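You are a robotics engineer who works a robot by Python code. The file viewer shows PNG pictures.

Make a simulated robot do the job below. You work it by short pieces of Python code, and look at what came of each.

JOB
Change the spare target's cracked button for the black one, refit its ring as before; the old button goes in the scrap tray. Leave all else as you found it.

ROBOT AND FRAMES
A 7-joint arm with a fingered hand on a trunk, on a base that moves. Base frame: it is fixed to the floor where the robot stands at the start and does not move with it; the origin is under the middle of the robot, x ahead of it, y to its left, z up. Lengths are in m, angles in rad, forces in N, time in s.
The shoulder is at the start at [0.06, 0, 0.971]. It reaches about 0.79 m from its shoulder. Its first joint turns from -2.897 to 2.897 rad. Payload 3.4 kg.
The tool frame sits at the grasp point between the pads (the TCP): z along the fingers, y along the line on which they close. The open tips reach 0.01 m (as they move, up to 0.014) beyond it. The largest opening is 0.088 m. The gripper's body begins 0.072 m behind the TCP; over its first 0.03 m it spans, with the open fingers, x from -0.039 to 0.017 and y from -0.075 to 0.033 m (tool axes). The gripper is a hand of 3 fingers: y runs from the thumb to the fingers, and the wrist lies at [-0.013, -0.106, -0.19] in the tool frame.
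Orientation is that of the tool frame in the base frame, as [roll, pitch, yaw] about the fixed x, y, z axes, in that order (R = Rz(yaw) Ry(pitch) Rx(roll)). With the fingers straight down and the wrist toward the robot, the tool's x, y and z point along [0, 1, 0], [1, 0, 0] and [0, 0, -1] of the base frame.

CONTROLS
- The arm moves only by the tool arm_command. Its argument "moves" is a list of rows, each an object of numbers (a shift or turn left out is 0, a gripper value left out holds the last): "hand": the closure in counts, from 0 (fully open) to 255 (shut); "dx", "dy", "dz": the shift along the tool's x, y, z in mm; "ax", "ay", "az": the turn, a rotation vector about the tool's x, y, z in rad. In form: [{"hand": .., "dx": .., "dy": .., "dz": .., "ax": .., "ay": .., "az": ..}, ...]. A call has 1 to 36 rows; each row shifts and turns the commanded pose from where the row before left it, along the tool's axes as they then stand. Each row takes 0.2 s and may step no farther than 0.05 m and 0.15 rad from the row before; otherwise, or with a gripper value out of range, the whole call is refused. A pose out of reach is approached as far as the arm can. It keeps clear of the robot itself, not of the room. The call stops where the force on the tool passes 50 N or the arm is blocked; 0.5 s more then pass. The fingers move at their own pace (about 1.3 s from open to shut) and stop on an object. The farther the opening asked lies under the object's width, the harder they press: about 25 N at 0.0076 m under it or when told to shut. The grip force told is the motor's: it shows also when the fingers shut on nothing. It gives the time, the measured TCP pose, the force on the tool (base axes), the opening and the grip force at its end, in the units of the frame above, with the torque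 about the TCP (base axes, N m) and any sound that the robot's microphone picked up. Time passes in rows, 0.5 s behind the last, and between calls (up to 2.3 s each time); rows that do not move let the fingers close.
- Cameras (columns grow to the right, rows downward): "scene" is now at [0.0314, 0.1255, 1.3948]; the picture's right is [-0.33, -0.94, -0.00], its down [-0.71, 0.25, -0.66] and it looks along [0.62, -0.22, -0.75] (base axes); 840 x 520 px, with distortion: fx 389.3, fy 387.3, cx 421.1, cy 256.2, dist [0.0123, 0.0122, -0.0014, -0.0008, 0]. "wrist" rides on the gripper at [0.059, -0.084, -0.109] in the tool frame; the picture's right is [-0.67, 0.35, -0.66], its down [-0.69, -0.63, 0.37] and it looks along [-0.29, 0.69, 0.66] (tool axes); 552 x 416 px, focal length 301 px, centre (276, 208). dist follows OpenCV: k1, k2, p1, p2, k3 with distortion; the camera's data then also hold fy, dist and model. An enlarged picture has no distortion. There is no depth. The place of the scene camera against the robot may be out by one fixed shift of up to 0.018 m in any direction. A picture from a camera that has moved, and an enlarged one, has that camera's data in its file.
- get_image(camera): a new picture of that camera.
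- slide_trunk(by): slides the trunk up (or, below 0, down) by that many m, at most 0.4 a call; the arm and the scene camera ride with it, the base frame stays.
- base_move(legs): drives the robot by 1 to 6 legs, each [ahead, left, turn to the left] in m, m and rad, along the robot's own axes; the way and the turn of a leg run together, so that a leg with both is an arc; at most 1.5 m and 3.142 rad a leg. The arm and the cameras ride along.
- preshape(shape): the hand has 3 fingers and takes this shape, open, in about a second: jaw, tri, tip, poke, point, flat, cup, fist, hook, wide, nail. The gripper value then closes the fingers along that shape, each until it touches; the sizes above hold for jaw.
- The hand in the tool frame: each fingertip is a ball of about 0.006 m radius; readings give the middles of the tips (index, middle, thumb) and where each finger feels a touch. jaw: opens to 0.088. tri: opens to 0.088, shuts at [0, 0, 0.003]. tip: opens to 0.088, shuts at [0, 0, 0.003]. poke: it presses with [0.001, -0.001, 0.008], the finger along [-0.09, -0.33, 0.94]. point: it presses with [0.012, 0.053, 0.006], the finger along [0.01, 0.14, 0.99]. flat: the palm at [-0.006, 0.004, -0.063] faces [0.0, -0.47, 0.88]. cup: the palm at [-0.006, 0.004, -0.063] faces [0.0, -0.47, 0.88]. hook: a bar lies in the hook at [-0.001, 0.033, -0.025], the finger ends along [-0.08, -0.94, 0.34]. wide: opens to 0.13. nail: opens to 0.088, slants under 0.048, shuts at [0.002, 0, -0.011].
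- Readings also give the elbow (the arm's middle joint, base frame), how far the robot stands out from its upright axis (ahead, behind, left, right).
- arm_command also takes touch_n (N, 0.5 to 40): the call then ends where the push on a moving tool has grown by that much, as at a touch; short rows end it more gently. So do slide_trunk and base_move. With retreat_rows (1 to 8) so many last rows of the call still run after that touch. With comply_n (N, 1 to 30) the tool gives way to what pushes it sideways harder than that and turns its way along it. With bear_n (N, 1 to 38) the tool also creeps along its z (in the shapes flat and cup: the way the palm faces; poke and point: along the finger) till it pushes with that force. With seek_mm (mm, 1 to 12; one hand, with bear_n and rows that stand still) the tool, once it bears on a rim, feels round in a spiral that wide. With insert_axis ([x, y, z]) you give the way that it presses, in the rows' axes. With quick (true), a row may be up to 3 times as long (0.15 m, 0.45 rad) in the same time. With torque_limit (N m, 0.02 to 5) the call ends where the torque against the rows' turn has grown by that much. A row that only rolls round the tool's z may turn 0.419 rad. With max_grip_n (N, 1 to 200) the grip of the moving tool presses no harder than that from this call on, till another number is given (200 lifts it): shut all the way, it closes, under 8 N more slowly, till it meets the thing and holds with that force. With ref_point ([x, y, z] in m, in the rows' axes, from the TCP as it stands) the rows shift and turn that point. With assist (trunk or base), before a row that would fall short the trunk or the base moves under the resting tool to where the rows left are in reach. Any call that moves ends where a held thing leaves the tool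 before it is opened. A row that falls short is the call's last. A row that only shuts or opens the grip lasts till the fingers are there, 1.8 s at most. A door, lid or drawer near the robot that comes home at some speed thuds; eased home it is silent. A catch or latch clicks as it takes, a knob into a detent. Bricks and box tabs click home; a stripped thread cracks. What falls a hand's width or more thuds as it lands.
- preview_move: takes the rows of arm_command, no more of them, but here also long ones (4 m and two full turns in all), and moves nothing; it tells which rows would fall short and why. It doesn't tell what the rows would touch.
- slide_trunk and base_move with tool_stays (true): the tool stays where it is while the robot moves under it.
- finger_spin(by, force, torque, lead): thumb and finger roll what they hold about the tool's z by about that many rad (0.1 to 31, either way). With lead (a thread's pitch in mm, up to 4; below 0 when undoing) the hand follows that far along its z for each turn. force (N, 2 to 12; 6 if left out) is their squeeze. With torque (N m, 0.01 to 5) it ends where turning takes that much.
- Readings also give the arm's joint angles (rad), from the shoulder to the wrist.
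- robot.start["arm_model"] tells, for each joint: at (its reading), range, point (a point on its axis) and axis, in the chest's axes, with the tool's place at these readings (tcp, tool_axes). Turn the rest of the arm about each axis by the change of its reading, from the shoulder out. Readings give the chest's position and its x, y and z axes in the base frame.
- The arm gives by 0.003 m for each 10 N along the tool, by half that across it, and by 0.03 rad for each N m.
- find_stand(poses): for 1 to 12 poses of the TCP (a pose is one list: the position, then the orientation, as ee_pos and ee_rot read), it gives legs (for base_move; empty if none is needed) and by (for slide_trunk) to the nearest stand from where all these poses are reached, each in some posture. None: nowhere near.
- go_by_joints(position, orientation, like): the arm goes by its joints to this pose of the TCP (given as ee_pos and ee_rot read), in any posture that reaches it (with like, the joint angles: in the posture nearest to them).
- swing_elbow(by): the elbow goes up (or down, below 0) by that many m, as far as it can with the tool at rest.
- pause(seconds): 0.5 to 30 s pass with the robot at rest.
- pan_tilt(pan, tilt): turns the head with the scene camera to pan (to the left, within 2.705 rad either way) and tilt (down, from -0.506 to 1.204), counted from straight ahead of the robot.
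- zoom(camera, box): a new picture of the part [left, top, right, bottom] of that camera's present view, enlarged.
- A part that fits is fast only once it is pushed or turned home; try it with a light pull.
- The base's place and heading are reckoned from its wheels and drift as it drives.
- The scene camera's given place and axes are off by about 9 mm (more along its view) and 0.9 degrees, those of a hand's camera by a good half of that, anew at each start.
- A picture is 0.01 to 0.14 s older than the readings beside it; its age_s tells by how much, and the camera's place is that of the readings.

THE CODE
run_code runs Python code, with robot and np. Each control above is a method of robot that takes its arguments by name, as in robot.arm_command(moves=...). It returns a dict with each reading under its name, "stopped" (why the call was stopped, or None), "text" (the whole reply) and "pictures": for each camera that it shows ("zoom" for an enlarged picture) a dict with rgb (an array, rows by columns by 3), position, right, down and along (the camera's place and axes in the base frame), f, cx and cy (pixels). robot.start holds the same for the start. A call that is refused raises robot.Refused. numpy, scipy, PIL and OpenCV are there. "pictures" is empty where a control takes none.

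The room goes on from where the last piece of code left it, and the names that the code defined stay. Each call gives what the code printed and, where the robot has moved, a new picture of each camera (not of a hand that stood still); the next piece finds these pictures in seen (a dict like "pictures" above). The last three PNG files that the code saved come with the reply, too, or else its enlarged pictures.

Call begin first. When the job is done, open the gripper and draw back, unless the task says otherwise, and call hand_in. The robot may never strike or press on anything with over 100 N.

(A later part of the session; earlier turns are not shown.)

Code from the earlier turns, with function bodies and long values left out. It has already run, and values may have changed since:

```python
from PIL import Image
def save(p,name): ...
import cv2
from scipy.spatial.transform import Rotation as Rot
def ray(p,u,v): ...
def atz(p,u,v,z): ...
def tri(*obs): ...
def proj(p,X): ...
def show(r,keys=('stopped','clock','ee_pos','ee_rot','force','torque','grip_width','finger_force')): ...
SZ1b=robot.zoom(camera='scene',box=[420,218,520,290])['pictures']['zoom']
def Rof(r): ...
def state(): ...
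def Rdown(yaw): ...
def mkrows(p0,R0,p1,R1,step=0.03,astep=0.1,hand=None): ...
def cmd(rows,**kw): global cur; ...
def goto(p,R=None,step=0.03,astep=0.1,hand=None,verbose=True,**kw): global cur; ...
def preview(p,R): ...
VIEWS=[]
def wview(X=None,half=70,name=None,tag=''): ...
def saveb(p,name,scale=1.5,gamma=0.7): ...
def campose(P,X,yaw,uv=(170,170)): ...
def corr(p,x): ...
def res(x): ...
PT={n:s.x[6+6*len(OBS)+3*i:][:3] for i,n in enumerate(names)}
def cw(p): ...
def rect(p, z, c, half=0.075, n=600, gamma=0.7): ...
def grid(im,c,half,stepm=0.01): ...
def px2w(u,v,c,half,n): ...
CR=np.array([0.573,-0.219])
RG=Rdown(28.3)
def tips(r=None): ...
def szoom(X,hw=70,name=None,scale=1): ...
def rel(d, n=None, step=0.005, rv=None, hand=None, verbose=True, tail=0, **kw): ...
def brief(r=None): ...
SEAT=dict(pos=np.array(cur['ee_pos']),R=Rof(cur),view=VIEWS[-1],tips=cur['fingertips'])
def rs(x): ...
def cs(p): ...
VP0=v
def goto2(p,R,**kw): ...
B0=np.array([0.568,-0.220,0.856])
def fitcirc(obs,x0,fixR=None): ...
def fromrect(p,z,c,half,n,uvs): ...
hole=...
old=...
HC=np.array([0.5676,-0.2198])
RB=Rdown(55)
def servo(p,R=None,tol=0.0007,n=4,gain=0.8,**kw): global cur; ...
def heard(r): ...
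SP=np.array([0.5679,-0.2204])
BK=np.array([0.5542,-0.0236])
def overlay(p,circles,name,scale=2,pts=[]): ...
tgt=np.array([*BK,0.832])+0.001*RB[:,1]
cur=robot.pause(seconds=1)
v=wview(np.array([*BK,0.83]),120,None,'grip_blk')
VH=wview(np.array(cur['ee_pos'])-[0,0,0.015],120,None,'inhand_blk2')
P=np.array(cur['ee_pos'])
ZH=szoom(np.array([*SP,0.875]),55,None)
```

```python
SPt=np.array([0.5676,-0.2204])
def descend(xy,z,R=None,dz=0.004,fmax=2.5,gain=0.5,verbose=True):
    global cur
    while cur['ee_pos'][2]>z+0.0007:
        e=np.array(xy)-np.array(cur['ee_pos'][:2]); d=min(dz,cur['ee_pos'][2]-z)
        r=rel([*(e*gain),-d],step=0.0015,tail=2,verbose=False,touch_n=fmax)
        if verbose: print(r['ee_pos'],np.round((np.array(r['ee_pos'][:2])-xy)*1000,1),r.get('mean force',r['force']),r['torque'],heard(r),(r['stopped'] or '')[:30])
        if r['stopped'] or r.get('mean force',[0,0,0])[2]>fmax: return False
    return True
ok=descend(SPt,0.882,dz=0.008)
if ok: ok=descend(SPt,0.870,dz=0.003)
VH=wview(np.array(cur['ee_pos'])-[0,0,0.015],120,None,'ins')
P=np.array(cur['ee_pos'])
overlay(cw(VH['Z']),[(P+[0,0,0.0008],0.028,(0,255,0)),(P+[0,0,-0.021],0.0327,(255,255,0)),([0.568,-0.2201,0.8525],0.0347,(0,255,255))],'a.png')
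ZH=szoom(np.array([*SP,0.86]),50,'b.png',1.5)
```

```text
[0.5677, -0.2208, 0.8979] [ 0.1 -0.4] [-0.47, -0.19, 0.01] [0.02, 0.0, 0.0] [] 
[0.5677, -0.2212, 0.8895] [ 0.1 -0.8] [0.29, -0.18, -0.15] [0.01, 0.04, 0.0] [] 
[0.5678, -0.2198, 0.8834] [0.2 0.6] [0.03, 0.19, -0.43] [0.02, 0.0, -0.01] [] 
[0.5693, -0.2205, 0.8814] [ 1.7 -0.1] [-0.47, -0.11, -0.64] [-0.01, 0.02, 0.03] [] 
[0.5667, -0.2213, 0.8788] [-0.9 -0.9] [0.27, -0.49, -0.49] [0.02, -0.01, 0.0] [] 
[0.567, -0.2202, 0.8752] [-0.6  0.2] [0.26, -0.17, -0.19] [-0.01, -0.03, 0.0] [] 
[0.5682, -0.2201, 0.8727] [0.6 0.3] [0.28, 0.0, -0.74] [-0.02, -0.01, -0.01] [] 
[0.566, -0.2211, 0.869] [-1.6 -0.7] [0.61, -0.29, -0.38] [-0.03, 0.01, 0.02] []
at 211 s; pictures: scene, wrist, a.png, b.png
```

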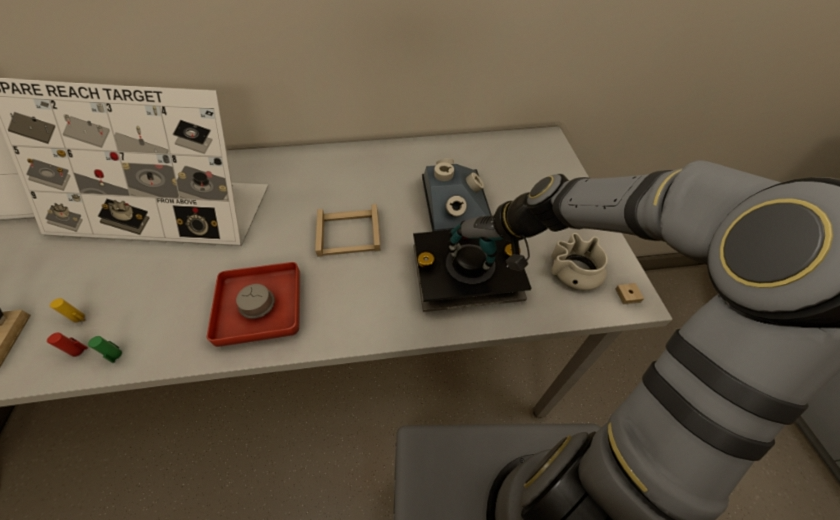

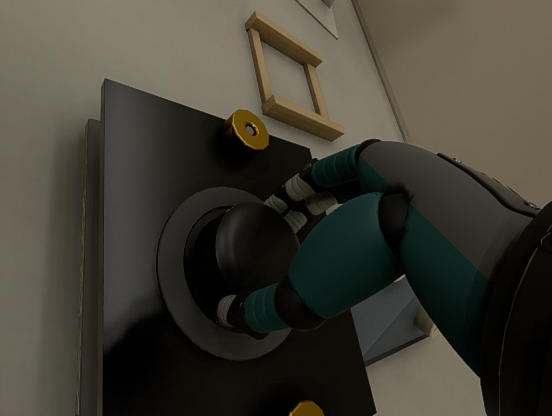

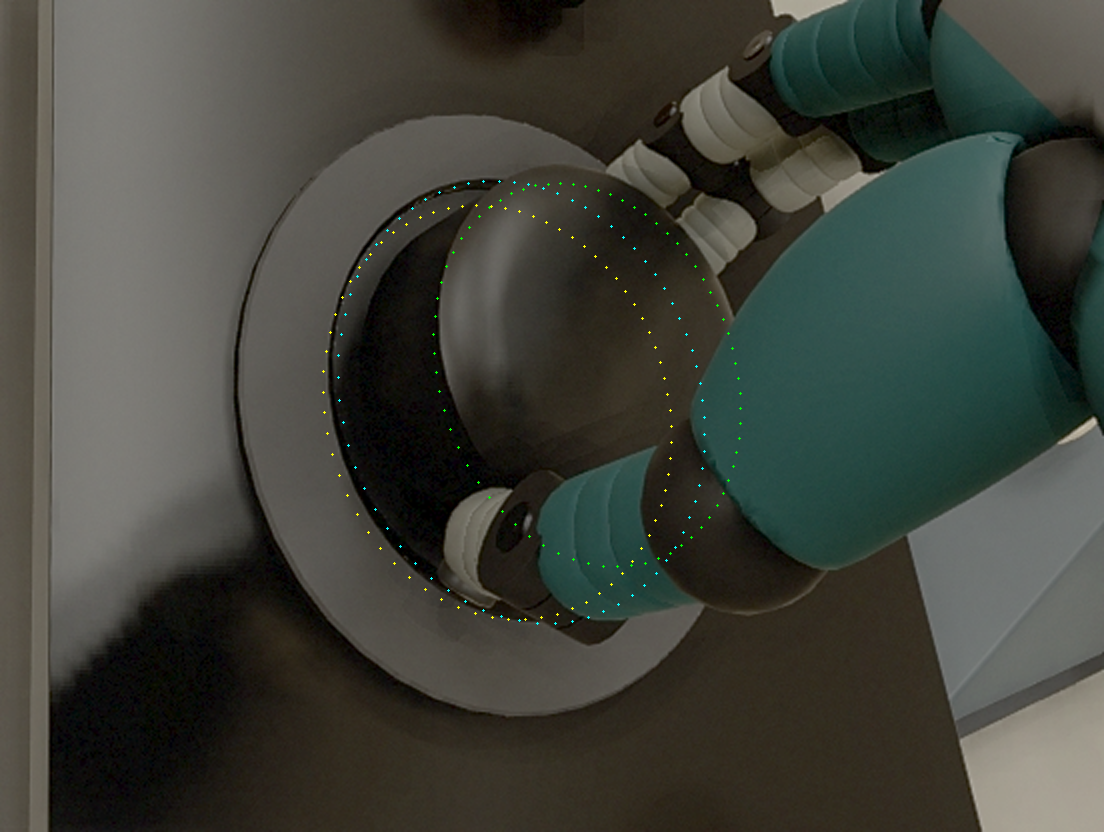

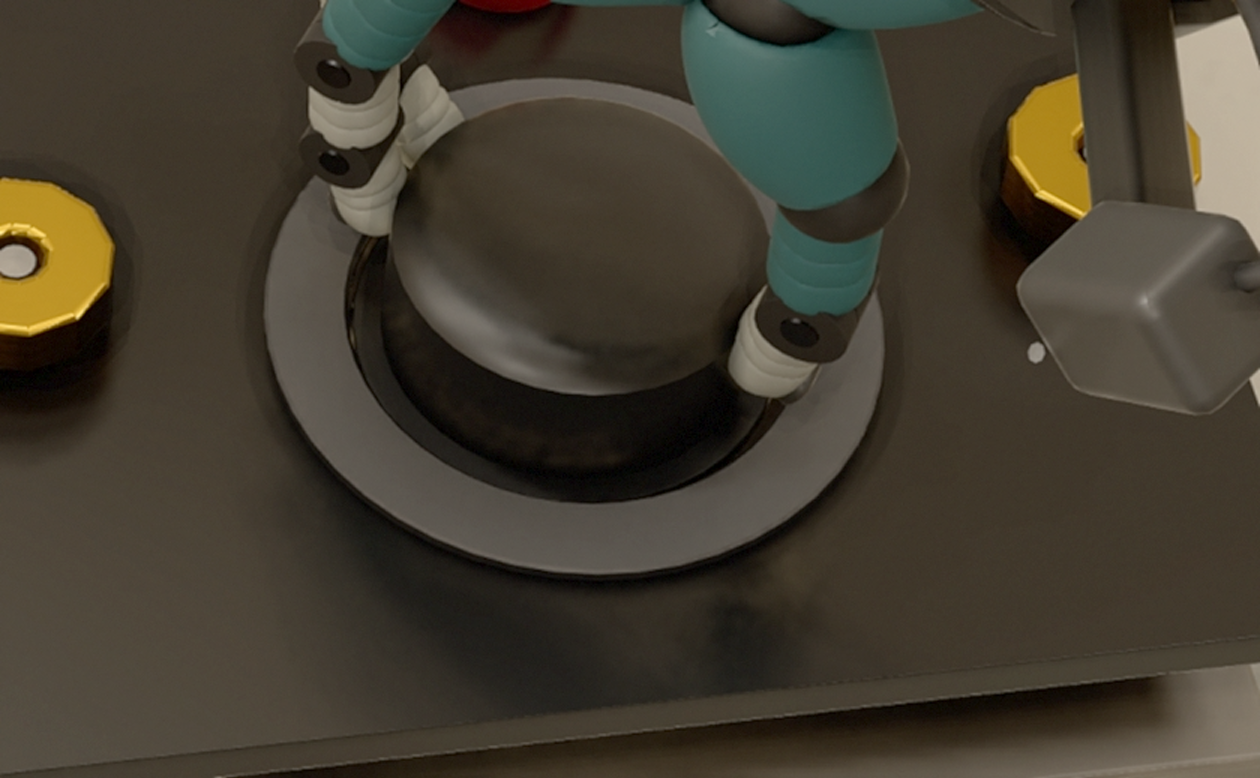

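```python
pw=cw(VH['Z']); ps=cs(ZH)
seat_s=np.array([(265,305),(884,345),(595,573),(560,78),(330,455),(800,500),(330,170)])/1.5
seat_w=np.array([(238,380),(460,115),(520,715),(300,195),(300,590),(400,680),(560,137)])/2
top_s=np.array([(390,235),(575,98),(600,394),(450,345),(470,125),(700,140),(690,375)])/1.5
top_w=np.array([(440,320),(562,166),(465,222),(660,203),(725,300),(460,430)])/2
print(fitcirc([(pw,seat_w),(ps,seat_s)],[0.568,-0.22,0.852,0.047]))
print(fitcirc([(pw,top_w),(ps,top_s)],[0.568,-0.22,0.87,0.028]))
ok=descend(np.array([0.567,-0.2208]),0.8615,dz=0.002,gain=0.3)
cur=robot.pause(seconds=1); brief()
VH=wview(np.array(cur['ee_pos'])-[0,0,0.008],120,'a.png','ins2')
ZH=szoom(np.array([*SP,0.86]),50,'b.png',1.5)
```

```text
(array([ 0.5668, -0.2204,  0.8531,  0.0465]), np.float64(0.0013220332368219304))
(array([ 0.5663, -0.2193,  0.8719,  0.028 ]), np.float64(0.001215331743810194))
[0.568, -0.2208, 0.8688] [1. 0.] [-0.02, -0.23, -0.32] [0.0, -0.03, 0.02] [] 
[0.5686, -0.221, 0.8661] [ 1.6 -0.2] [-0.19, 0.04, -0.06] [0.03, 0.02, 0.02] [] 
[0.5675, -0.2196, 0.8633] [0.5 1.2] [-0.12, -0.14, -0.23] [0.01, 0.01, -0.01] [] 
[0.567, -0.2205, 0.8615] [0.  0.3] [0.84, -0.04, -0.46] [-0.01, -0.03, 0.0] [] 
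{'stopped': None, 'ee_pos': [0.567, -0.2205, 0.8616], 'ee_rot': [3.141, 0.001, 2.529], 'force': [0.2, 0.0, -0.4], 'mean force': [0.22, 0.22, -0.55], 'torque': [0.01, 0.04, 0.04], 'grip_width': 0.0513, 'finger_force': 5.9, 'fingertips': [[0.008, 0.0317, 0.004], [-0.0069, 0.0299, 0.0045], [-0.0004, -0.0319, 0.0029]], 'touch': [[0.007, 0.0279, 0.0046], [-0.0057, 0.0272, 0.0036], [0.0009, -0.0277, 0.003]]}
at 216 s; pictures: scene, wrist, a.png, b.png
```

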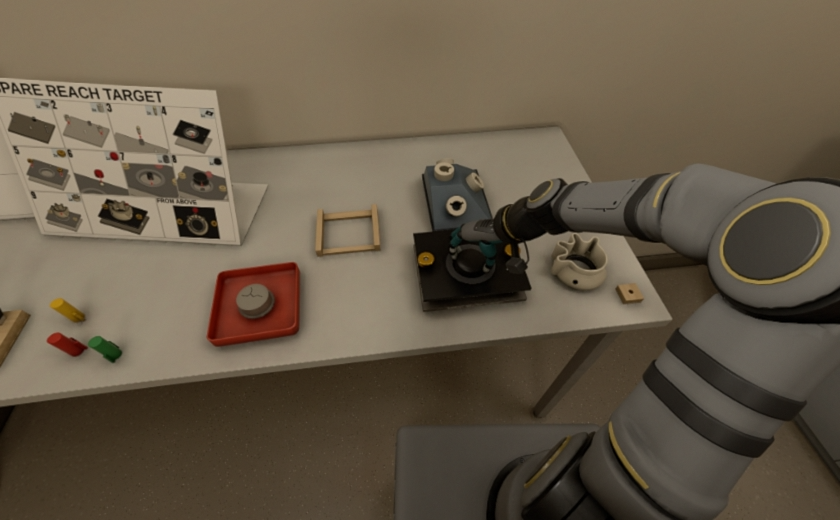

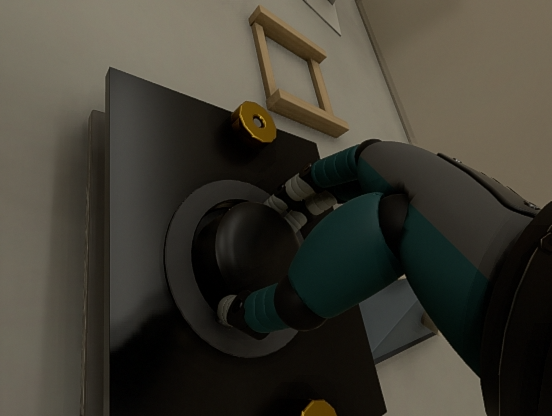

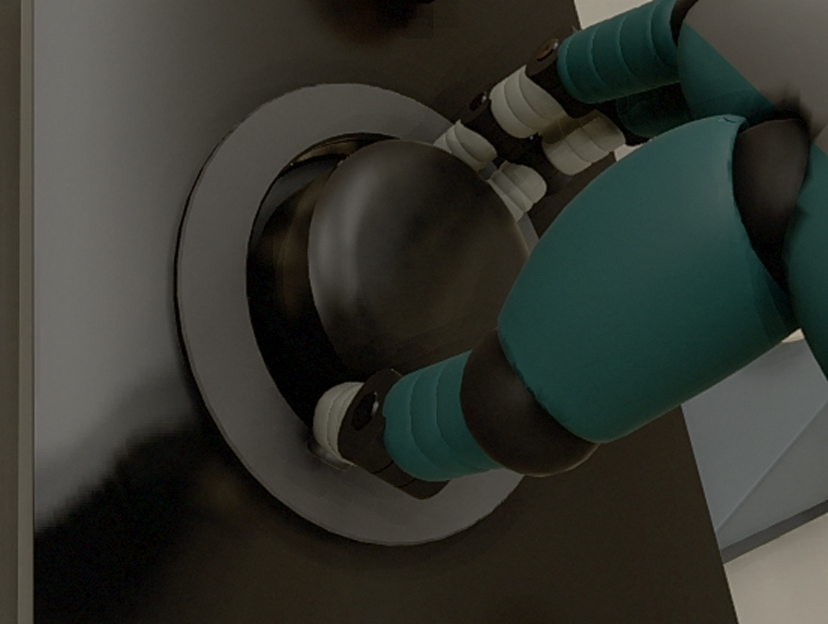

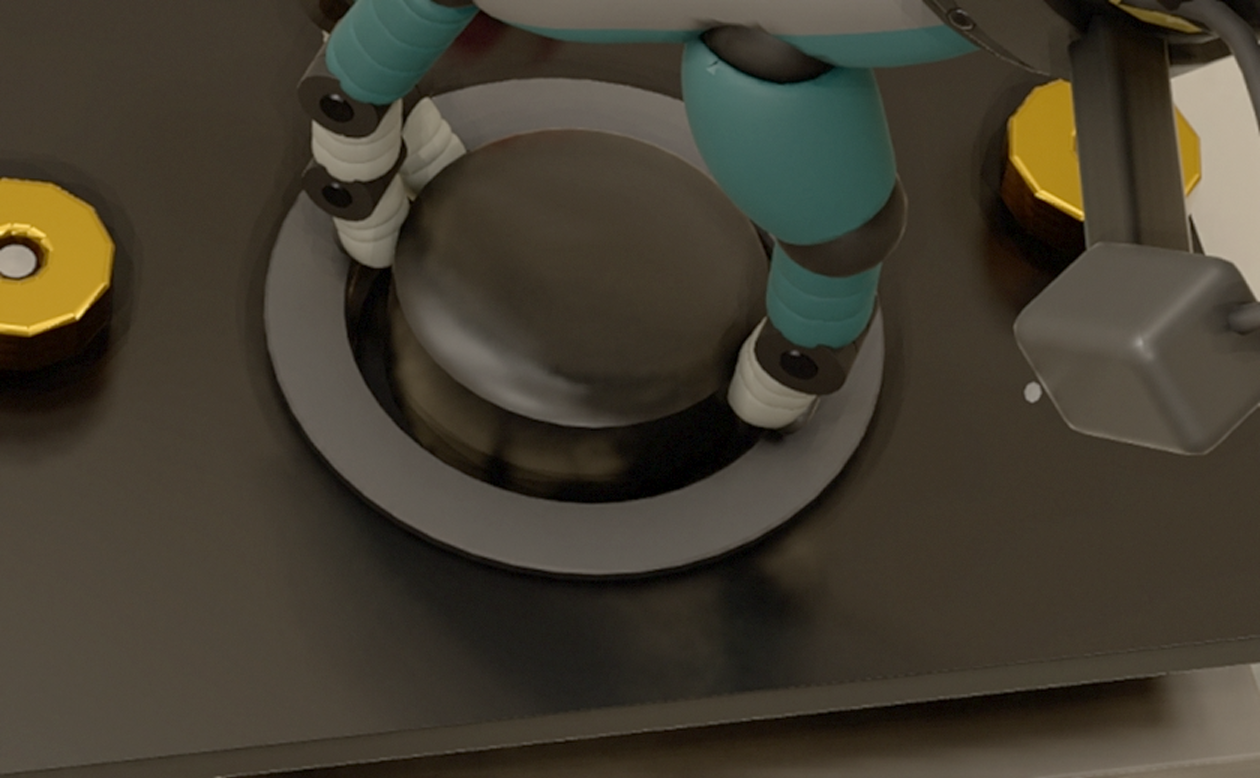

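```python
for i in range(5):
    r=rel([0,0,-0.001],n=1,tail=4,verbose=False)
    print(r['ee_pos'],r.get('mean force'),r['torque'],r.get('touch'),heard(r))
    if r['mean force'][2]>1.5: break
cur=robot.pause(seconds=1); brief()
VH=wview(np.array(cur['ee_pos'])-[0,0,0.008],120,'a.png','ins3')
ZH=szoom(np.array([*SP,0.86]),50,'b.png',1.5)
```

```text
[0.5669, -0.2202, 0.8611] [0.02, 0.15, -0.46] [0.02, 0.01, 0.0] [[0.0069, 0.0284, 0.003], [-0.0061, 0.0276, 0.0057], [0.0005, -0.0265, 0.0034]] []
[0.5668, -0.2201, 0.862] [-0.25, 0.03, -0.45] [0.04, 0.0, 0.03] [[0.0075, 0.0282, 0.0032], [-0.0068, 0.0269, 0.0056], [0.0001, -0.0274, 0.0036]] []
[0.5668, -0.2209, 0.8595] [1.11, -0.04, 1.01] [0.02, -0.04, 0.05] [[0.0071, 0.0282, 0.0037], [-0.0044, 0.0276, 0.0076], [-0.0003, -0.0274, 0.001]] []
[0.5669, -0.2214, 0.8591] [1.04, 0.2, 2.54] [0.04, -0.02, 0.03] [[0.0067, 0.028, 0.0031], [-0.0045, 0.0285, 0.0084], [-0.0001, -0.0266, 0.0021]] []
{'stopped': None, 'ee_pos': [0.5669, -0.2214, 0.8591], 'ee_rot': [3.139, 0.001, 2.529], 'force': [1.1, 1.3, 2.2], 'mean force': [1.33, 0.43, 2.44], 'torque': [0.01, -0.03, -0.04], 'grip_width': 0.045, 'finger_force': 6.5, 'fingertips': [[0.0069, 0.029, 0.0036], [-0.0068, 0.0295, 0.0025], [0.0001, -0.0281, 0.0021]], 'touch': [[0.0071, 0.028, 0.0032], [-0.0045, 0.0283, 0.0076], [-0.0002, -0.0266, 0.0013]]}
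at 222 s; pictures: scene, wrist, a.png, b.png
```

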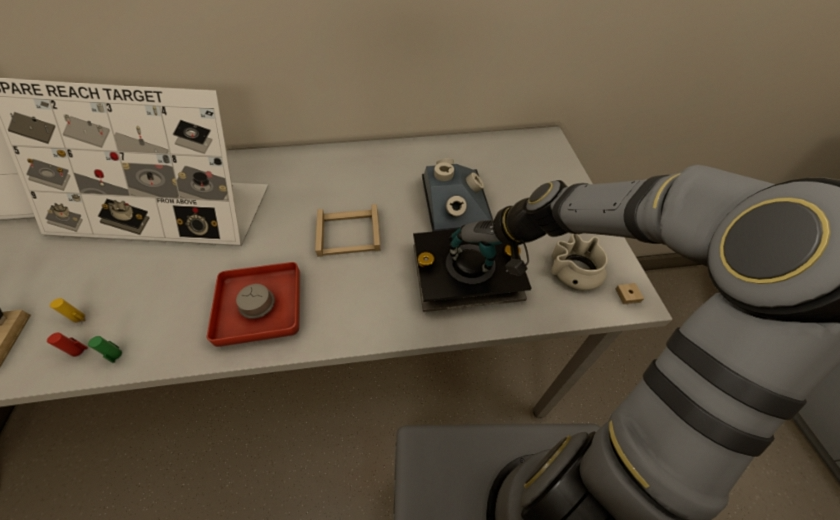

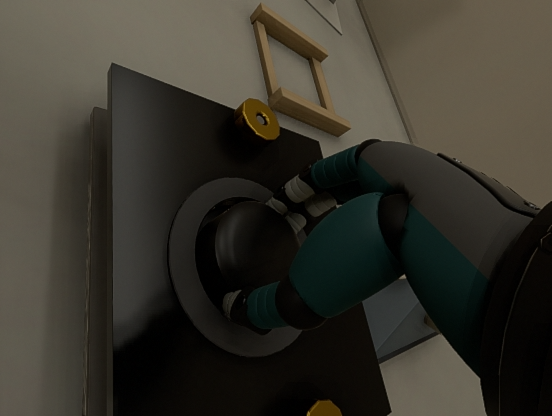

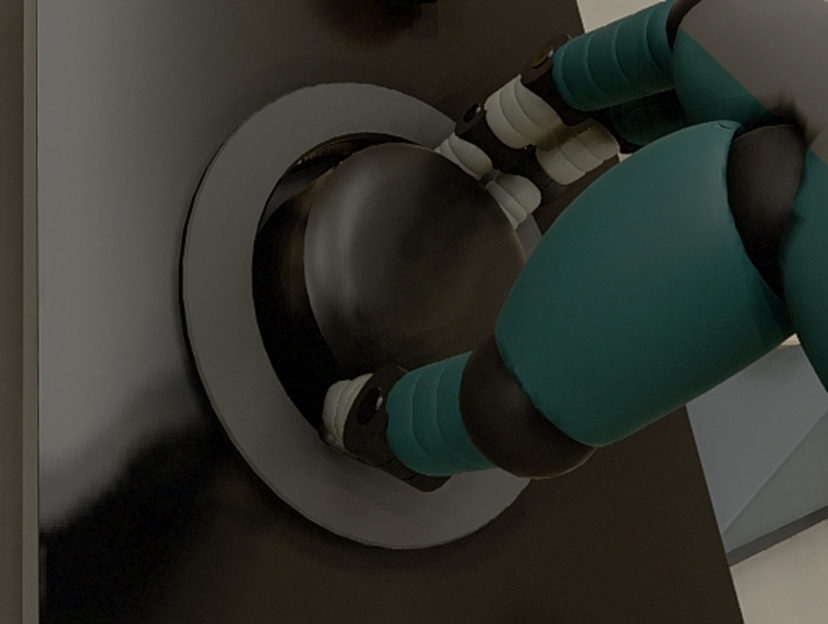

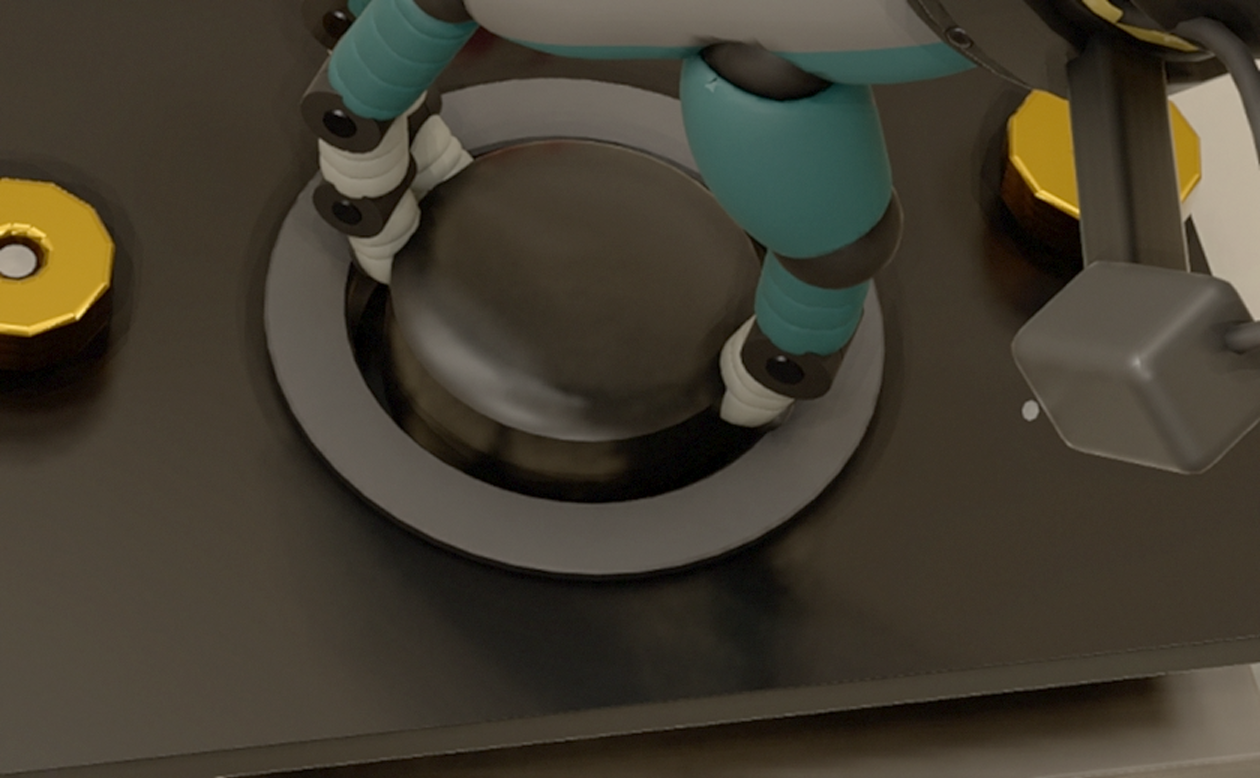

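```python
r=rel([0,0,0.0012],n=1,tail=3); 
r=cmd([{'hand':70}]); brief(); print(heard(r))
r=rel([0,0,0.02],step=0.003,tail=1,touch_n=4); print(heard(r))
v=wview(np.array([*HC,0.865]),120,None,'after_blk')
overlay(cw(v['Z']),[([*HC,0.8624],0.028,(0,255,0)),([0.568,-0.2201,0.8525],0.0347,(0,255,255))],'a.png')
r=rel([0,0,0.06],step=0.015)
p,R,a=campose([0.568,-0.220,1.12],B0,45,(135,215))
goto(p,R); cur=state()
VT2=wview(B0,80,None,'top_new')
a=grid(rect(cw(VT2['Z']),0.850,B0,0.06,960,0.55),B0,0.06); Image.fromarray(a).save('b.png')
SZnew=szoom(np.array([0.57,-0.22,0.85]),45,None)
overlay(cs(SZnew),[([*old[0][:3]],0.028,(0,255,0)),([*hole[0][:3]],0.0346,(0,255,255))],'c.png',scale=1.5)
```

```text
rel None pos [0.5669, -0.2211, 0.8593] moved [0.  0.3 0.2] rot [3.141, 0.001, 2.529] F [1.5, 0.0, 1.8] T [-0.02, -0.02, 0.02] w 0.0448 6.3
{'stopped': None, 'ee_pos': [0.5677, -0.2204, 0.8602], 'ee_rot': [3.137, 0.001, 2.53], 'force': [0.1, 0.5, 6.9], 'mean force': [0.48, -0.09, 4.38], 'torque': [0.13, -0.14, 0.03], 'grip_width': 0.0617, 'finger_force': 0.0, 'fingertips': [[0.0086, 0.0372, 0.0027], [-0.008, 0.0384, 0.0027], [0.0007, -0.0385, 0.0018]]}
[]
rel None pos [0.5673, -0.2199, 0.8796] moved [-0.4  0.5 19.4] rot [-3.139, -0.001, 2.529] F [-0.4, -0.5, -0.7] T [0.03, -0.01, 0.01] w 0.0616 0.0
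[]
rel None pos [0.5663, -0.221, 0.9398] moved [-1.  -1.1 60.2] rot [3.141, 0.003, 2.536] F [-0.5, 0.0, 0.4] T [0.0, 0.01, -0.03] w 0.0616 0.2
-> None pos [0.6268, -0.2479, 0.9841] err [ 0.4 -1.3  0.7] rot [-0.12  0.13 -0.39] F [0.0, 0.0, 0.2] w 0.0616 0.2
at 229 s; pictures: scene, wrist, a.png, b.png, c.png
```

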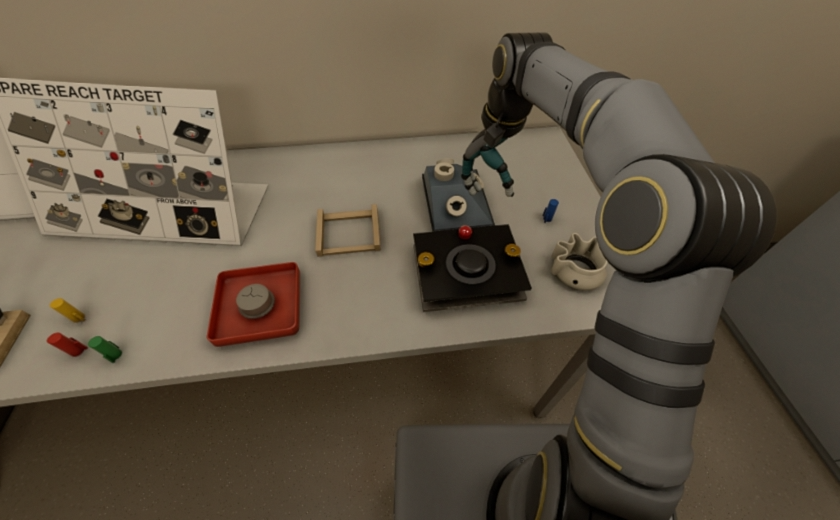

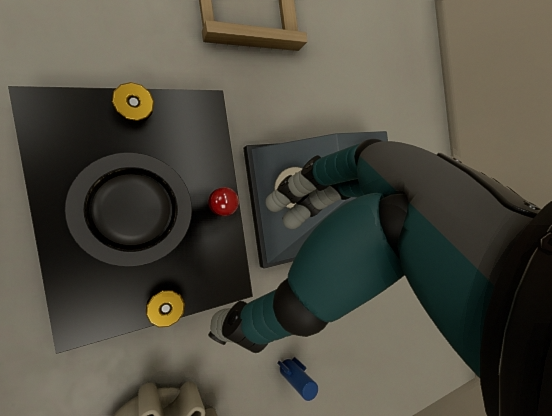

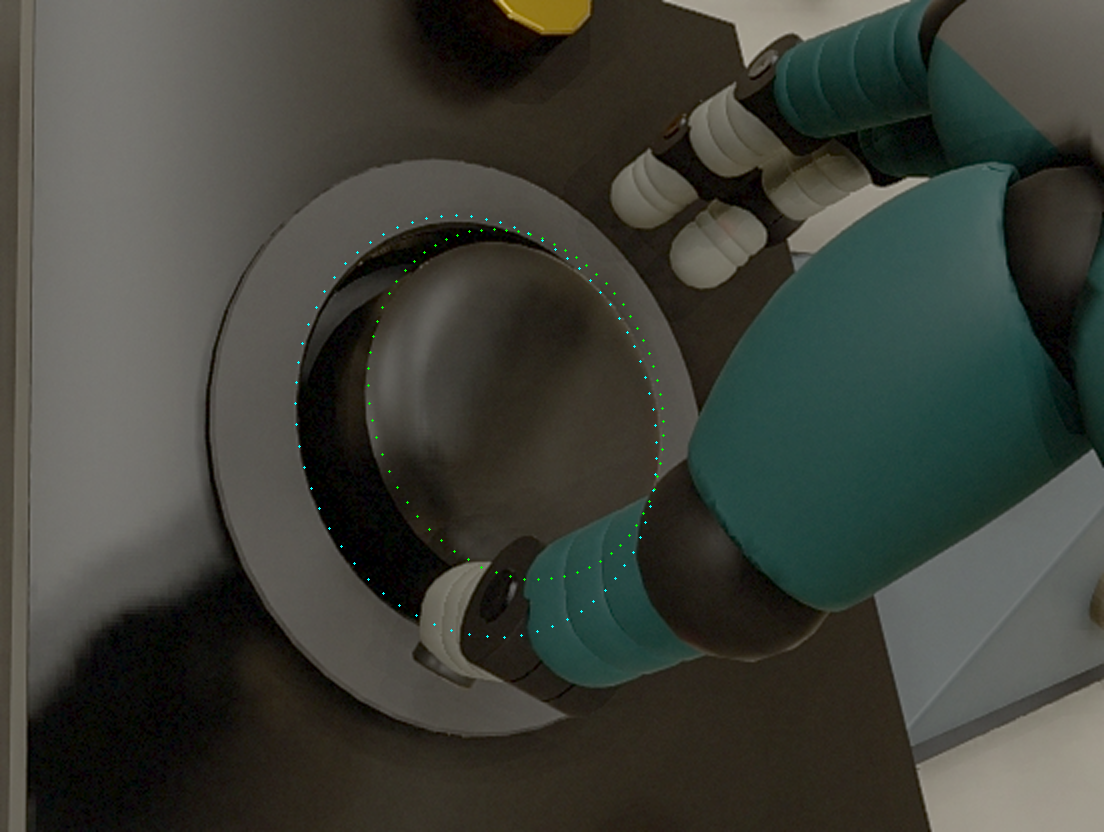

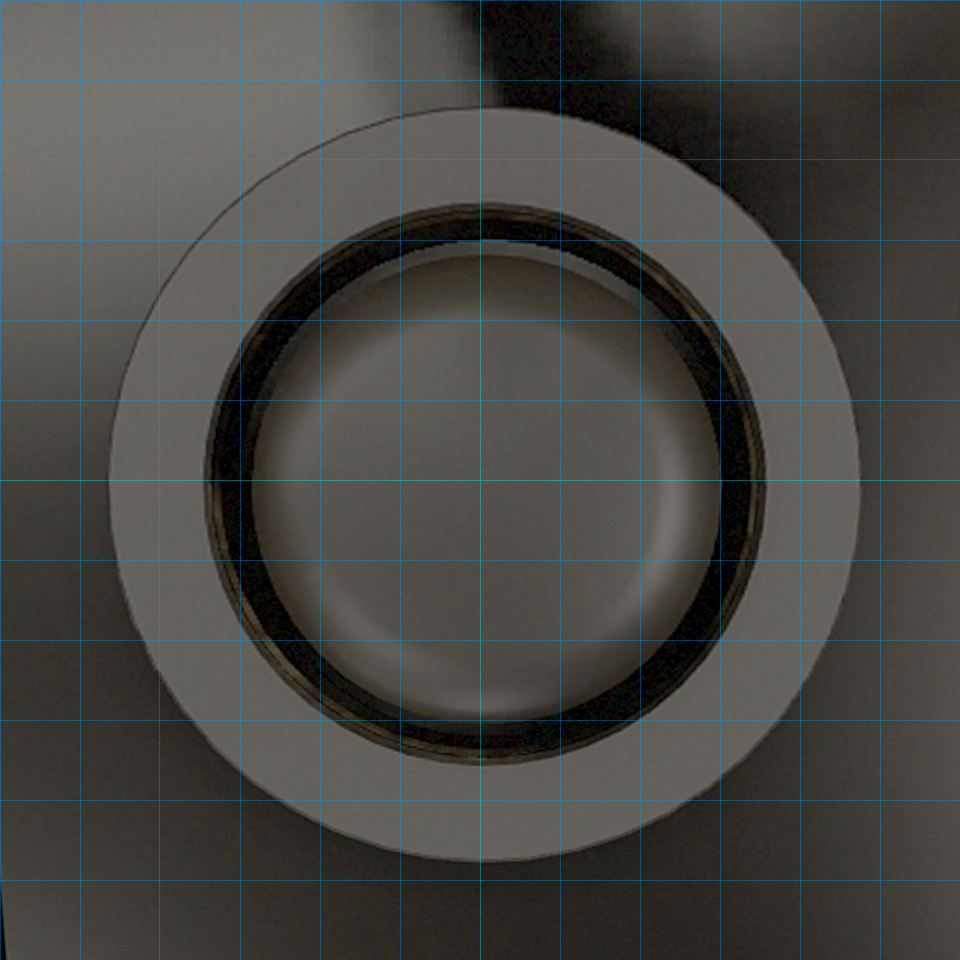

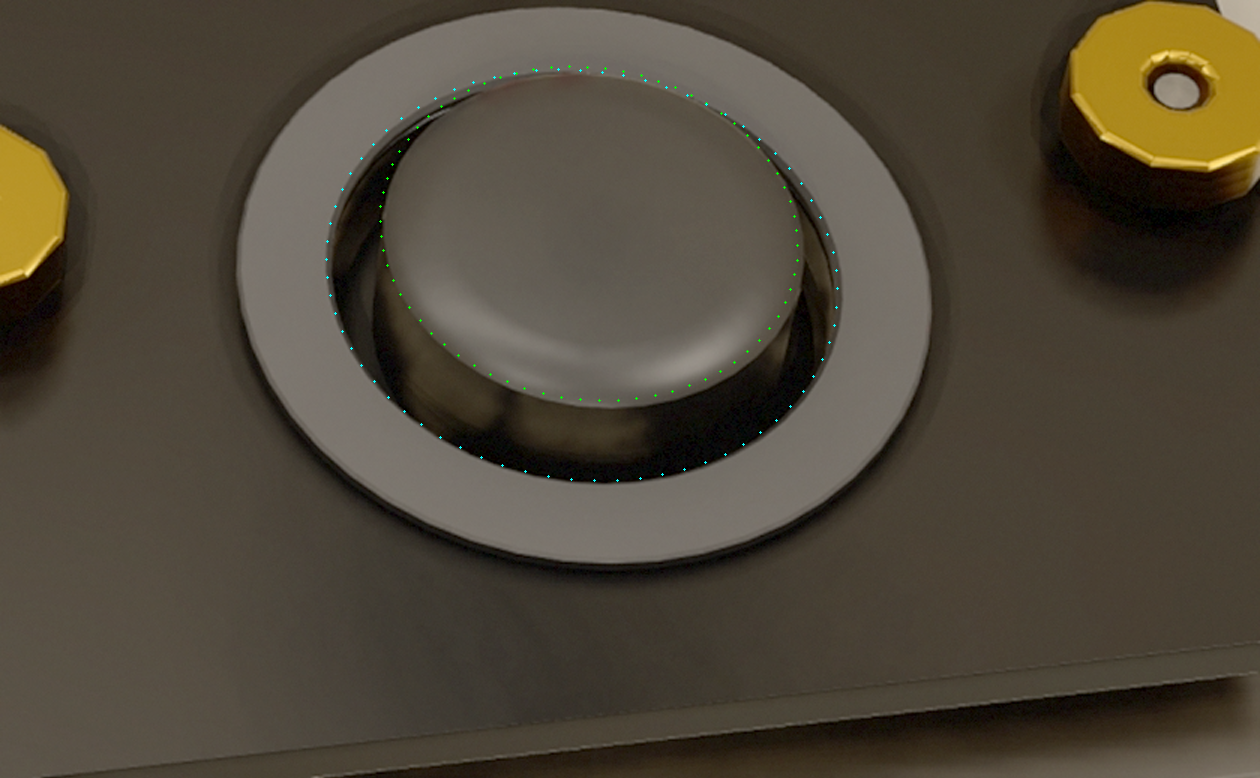

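```python
cur=robot.preshape(shape='wide'); r=cmd([{'hand':45}])
RP=np.array([0.580,-0.440,0.85])
p,R,a=campose([0.604,-0.429,1.115],RP,35,(135,215)); print(p,a,preview(p,R))
goto(p,R); cur=state()
VR=wview(RP,125,None,'top_ring')
ims=[]
for z in (0.855,0.858,0.861):
    a=[cv2.cvtColor(rect(cw(V['Z']),z,RP,0.075,450),cv2.COLOR_RGB2GRAY) for V in (VP0,VR,VR)]
    ims.append(np.stack(a,2))
Image.fromarray(np.hstack(ims)).save('a.png')
a=grid(rect(cw(VR['Z']),0.858,RP,0.08,960),RP,0.08); Image.fromarray(a).save('b.png')
```

```text
[ 0.6446 -0.4707  0.9758] 33.47051990342336 every row is in reach
fingertips at the last pose, as now bent (base frame): [[0.684, -0.436, 0.945], [0.692, -0.447, 0.943], [0.607, -0.497, 1.011]]
-> None pos [0.6454, -0.4692, 0.9733] err [ 0.8  1.5 -2.5] rot [0.09 0.1  0.07] F [0.4, 0.0, 0.2] w 0.1059 0.2
at 235 s; pictures: scene, wrist, a.png, b.png
```

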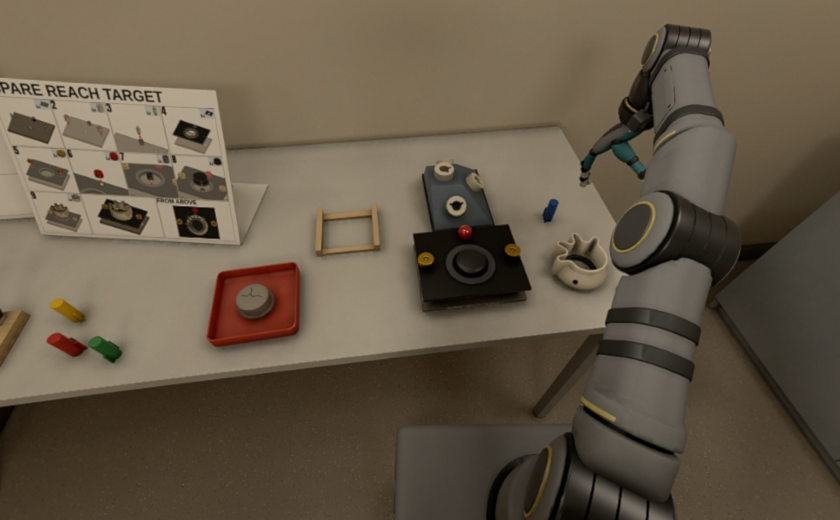

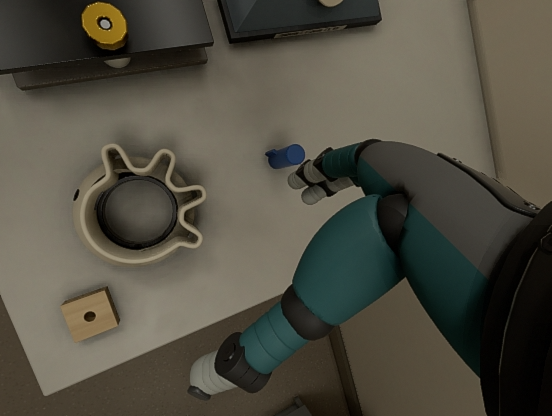

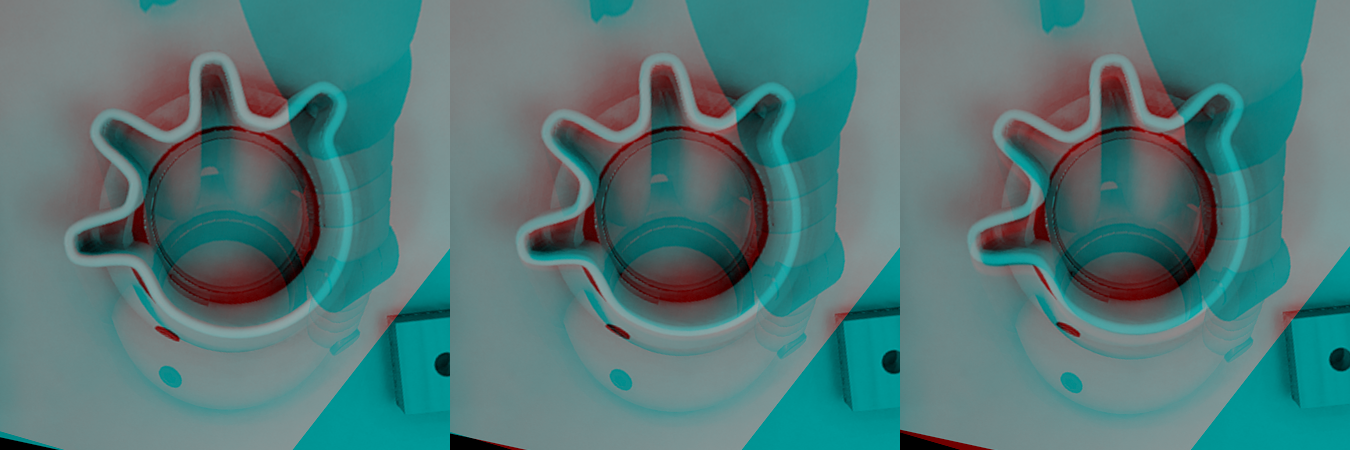

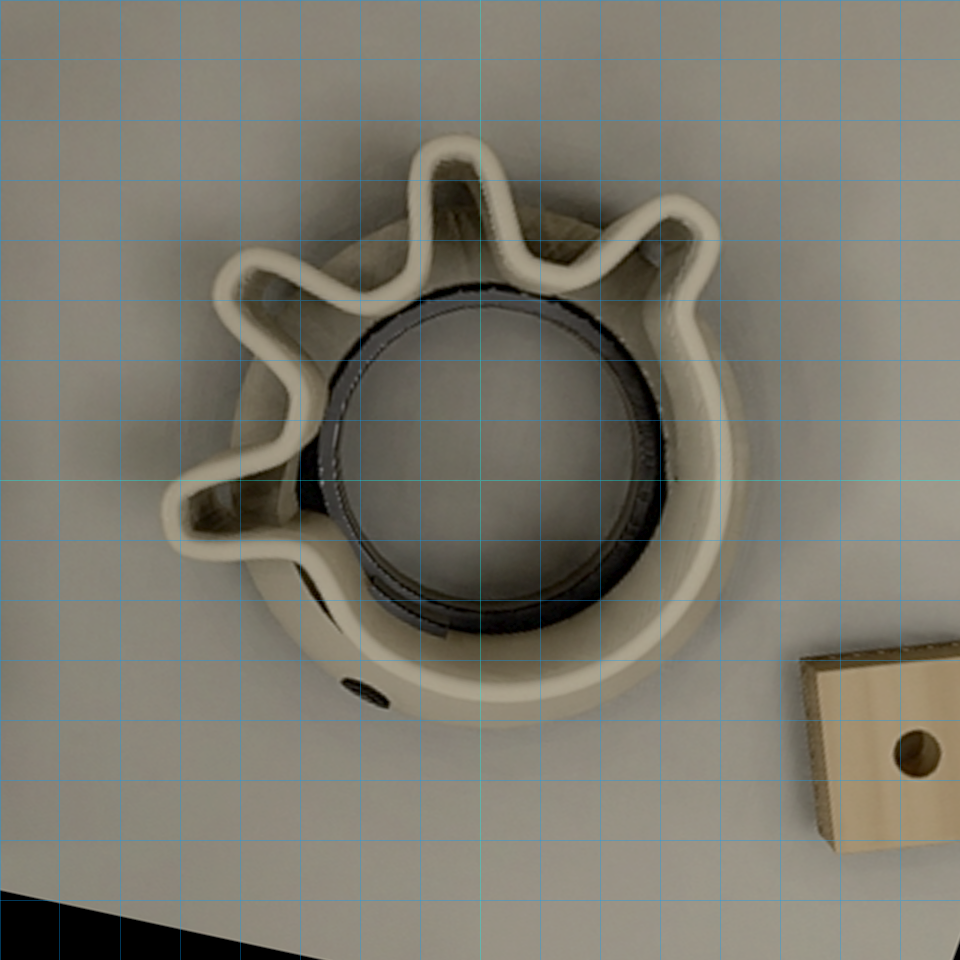

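```python
from scipy import ndimage as ndi, interpolate as si, optimize as so_
raw=[(290,572),(250,566),(200,566),(170,561),(153,542),(151,520),(162,501),(190,490),(230,479),(265,465),(286,440),(291,415),(282,390),(255,358),(228,330),(217,305),(222,283),(245,269),(268,273),(300,292),(340,317),(370,323),(398,314),(417,285),(421,240),(423,195),(435,170),(460,163),(483,172),(497,205),(508,255),(525,290),(555,305),(585,302),(615,280),(650,248),(678,235),(702,243),(715,268),(708,295),(690,325),(685,350),(697,385),(707,430),(711,490),(703,550),(680,615),(640,668),(590,702),(540,718),(490,723),(430,714),(380,690),(335,650),(312,610)]
raw=np.array(raw+[raw[0]],float)
tck,_=si.splprep(raw.T,s=0,per=True); tt=np.linspace(0,1,240,endpoint=False)
Q=np.array(si.splev(tt,tck)).T; D=np.array(si.splev(tt,tck,der=1)).T; D/=np.linalg.norm(D,axis=1)[:,None]; N=np.stack([-D[:,1],D[:,0]],1)
g=np.mean([cv2.cvtColor(rect(cw(VIEWS[i]['Z']),0.8945,CR,0.08,960),cv2.COLOR_RGB2GRAY).astype(float) for i in (1,2,3)],0)
gs=ndi.gaussian_filter(g,4)
offs=np.arange(-8,8.1,0.5)
prof=np.stack([ndi.map_coordinates(gs,[(Q+o*N)[:,1],(Q+o*N)[:,0]],order=1) for o in offs],1)
best=ndi.gaussian_filter1d(offs[prof.argmax(1)],2,mode='wrap'); Q2=Q+best[:,None]*N
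RC0=np.array([0.568,-0.2201,0.8945])
RIM=np.array([np.append(px2w(u,v,CR,0.08,960),0.8945) for u,v in Q2])-RC0
RIMN=np.stack([-N[:,1],-N[:,0],0*N[:,0]],1)
DOT=PT['dot']-RC0
def ringT(x): return Rot.from_rotvec(x[3:6]).as_matrix(), x[:3]
def fitring(views,x0,free=(0,1,2,3,4,5),masks=None):
    ims=[cv2.cvtColor(p['rgb'],cv2.COLOR_RGB2GRAY).astype(float) for p in views]
    x0=np.array(x0,float); sc=np.array([1e-3]*3+[2e-2]*3); free=list(free)
    for sig_mm in (1.5,0.7):
        G=[]
        for p,im in zip(views,ims):
            s=p['f']/np.linalg.norm(x0[:3]-p['position'])/1000
            G.append(np.log(ndi.gaussian_filter(im,sig_mm*s)+10))
        def score(d):
            x=x0.copy(); x[free]+=d*sc[free]; R,t=ringT(x); tot=0
            for k,(p,g) in enumerate(zip(views,G)):
                val=[]
                for o in (0,0.003,-0.003):
                    uv=proj(p,(RIM+o*RIMN)@R.T+t); val.append(ndi.map_coordinates(g,[uv[:,1],uv[:,0]],order=1,mode='nearest'))
                e=np.clip(val[0]-val[1],-0.3,0.3)+np.clip(val[0]-val[2],-0.3,0.3)
                if masks is not None and masks[k] is not None: e=e[masks[k]]
                tot+=e.sum()
            return -tot/len(RIM)
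        s=so_.minimize(score,np.zeros(len(free)),method='Powell',options=dict(xtol=1e-2,ftol=1e-5))
        s=so_.minimize(score,s.x,method='Nelder-Mead',options=dict(xatol=1e-2,fatol=1e-5,initial_simplex=s.x+np.vstack([np.zeros(len(free)),0.5*np.eye(len(free))])))
        x0[free]+=s.x*sc[free]
    return x0,-s.fun
def drawring(p,x,name,scale=1.5):
    R,t=ringT(x); im=(255*(p['rgb']/255.)**0.7).astype(np.uint8); im=cv2.resize(im,None,fx=scale,fy=scale,interpolation=cv2.INTER_CUBIC)
    for u,w in proj(p,np.vstack([RIM[::2],DOT])@R.T+t): cv2.circle(im,(int(round((u+0.5)*scale-0.5)),int(round((w+0.5)*scale-0.5))),1,(255,0,0),-1)
    Image.fromarray(im).save(name)
def pr(x,s=None): print('pos',np.round(x[:3],4),'rot deg',np.round(np.degrees(x[3:]),2),s)
x0=np.r_[RC0,0,0,0]
pr(*fitring([cw(VIEWS[i]['Z']) for i in range(5)],x0))
pr(*fitring([cs(SZ1b)],x0,free=(0,1,5)))
XP,s=fitring([cw(VR['Z']),cw(VP0['Z'])],[0.5825,-0.4415,0.855,0,0,0.04],free=(0,1,2,5)); pr(XP,s)
XP2,s=fitring([cw(VR['Z']),cw(VP0['Z'])],XP); pr(XP2,s)
drawring(cw(VR['Z']),XP,'a.png'); drawring(cw(VP0['Z']),XP,'b.png')
```

```text
pos [ 0.568  -0.2203  0.8951] rot deg [ 0.14  0.23 -0.11] 2.8760227789966732
pos [ 0.5687 -0.2202  0.8945] rot deg [0.   0.   0.03] 0.5713260284982866
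pos [ 0.5793 -0.4431  0.8547] rot deg [0.   0.   2.84] 0.9018263326414943
pos [ 0.5794 -0.443   0.8549] rot deg [-0.24  0.35  2.87] 0.9021512151271894
at 235 s; pictures: a.png, b.png
```

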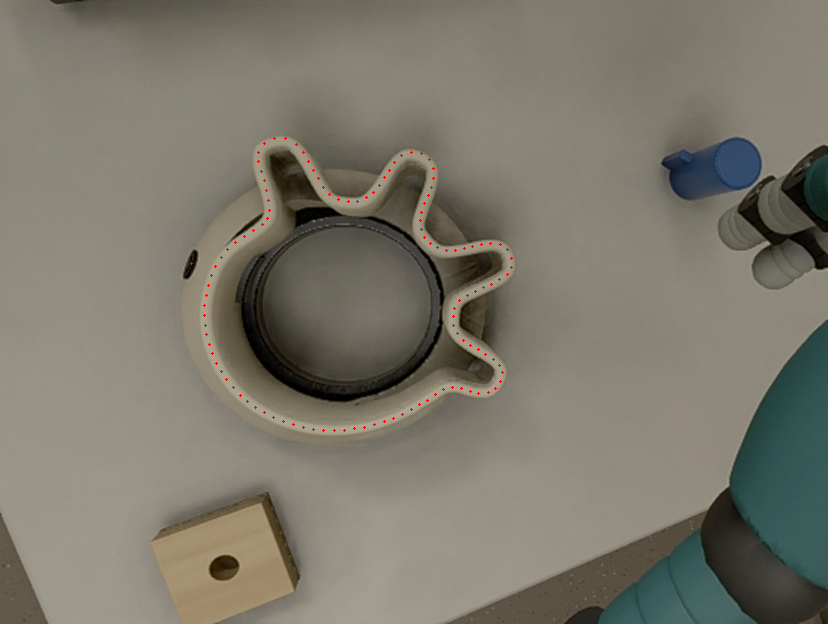

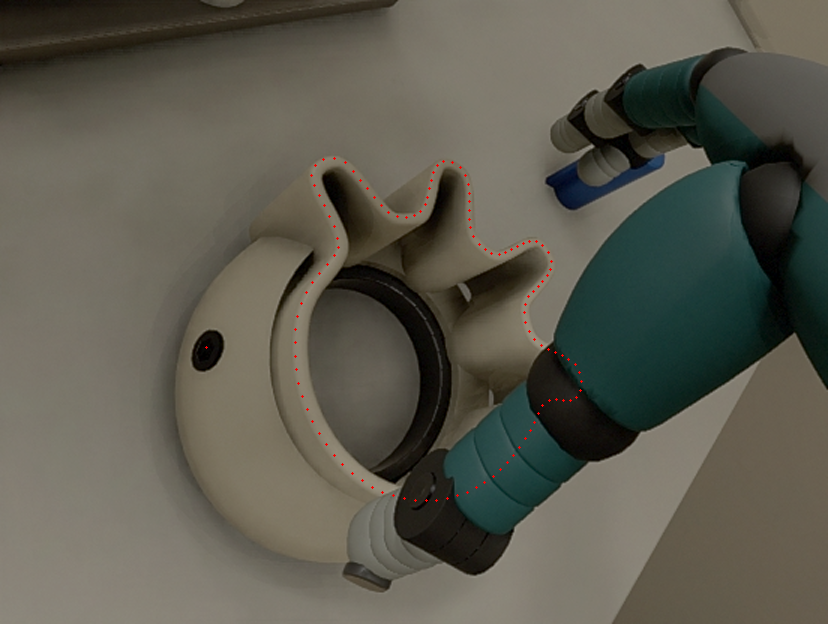

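```python
def vismask(p,x,pos,R):
    # rim points not hidden by the thumb (by colour/brightness)
    Rr,t=ringT(x); uv=proj(p,RIM@Rr.T+t); H,Wd=p['rgb'].shape[:2]
    ok=(uv[:,0]>5)&(uv[:,0]<Wd-5)&(uv[:,1]>5)&(uv[:,1]<H-5)
    ang=np.degrees(np.arctan2(RIM[:,1],RIM[:,0]))
    return ok&((ang>-5)|(ang<-170))
def inhand(v,x):
    Rr,t=ringT(x); return v['R'].T@(t-v['pos'])*1000, np.degrees(Rot.from_matrix(Rr@(v['R']@RG.T).T).as_rotvec())
for i,v in enumerate(VIEWS):
    if v['tag'] in ('grip','pull','lift','carry','down'):
        x=np.r_[v['pos']+RC0-SEAT['pos']-([0,0,0.004] if v['tag'] in('lift','carry','down') else np.zeros(3)),0,0,0.03 if v['tag'] in('lift','carry','down') else 0]
        p=cw(v['Z']); x,s=fitring([p],x,masks=[vismask(p,x,v['pos'],v['R'])])
        print(i,v['tag'],np.round(inhand(v,x),1).tolist(),round(s,2)); 
        if v['tag']=='carry': drawring(p,x,'a.png')
```

```text
8 grip [[1.8, -7.8, -5.9], [0.1, 1.3, -0.2]] 0.27
9 grip [[1.2, -6.3, -8.1], [-0.0, 1.0, -0.8]] 0.27
10 pull [[0.6, -6.3, -8.7], [0.8, 1.9, -0.2]] 0.26
11 lift [[-1.5, -8.5, -3.0], [4.0, -0.2, 1.3]] 0.25
12 carry [[-1.1, -10.0, -5.3], [1.4, -0.1, 1.3]] 0.24
13 down [[-2.6, -8.4, -3.2], [0.4, -0.6, 1.1]] 0.24
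at 235 s; pictures: a.png
```

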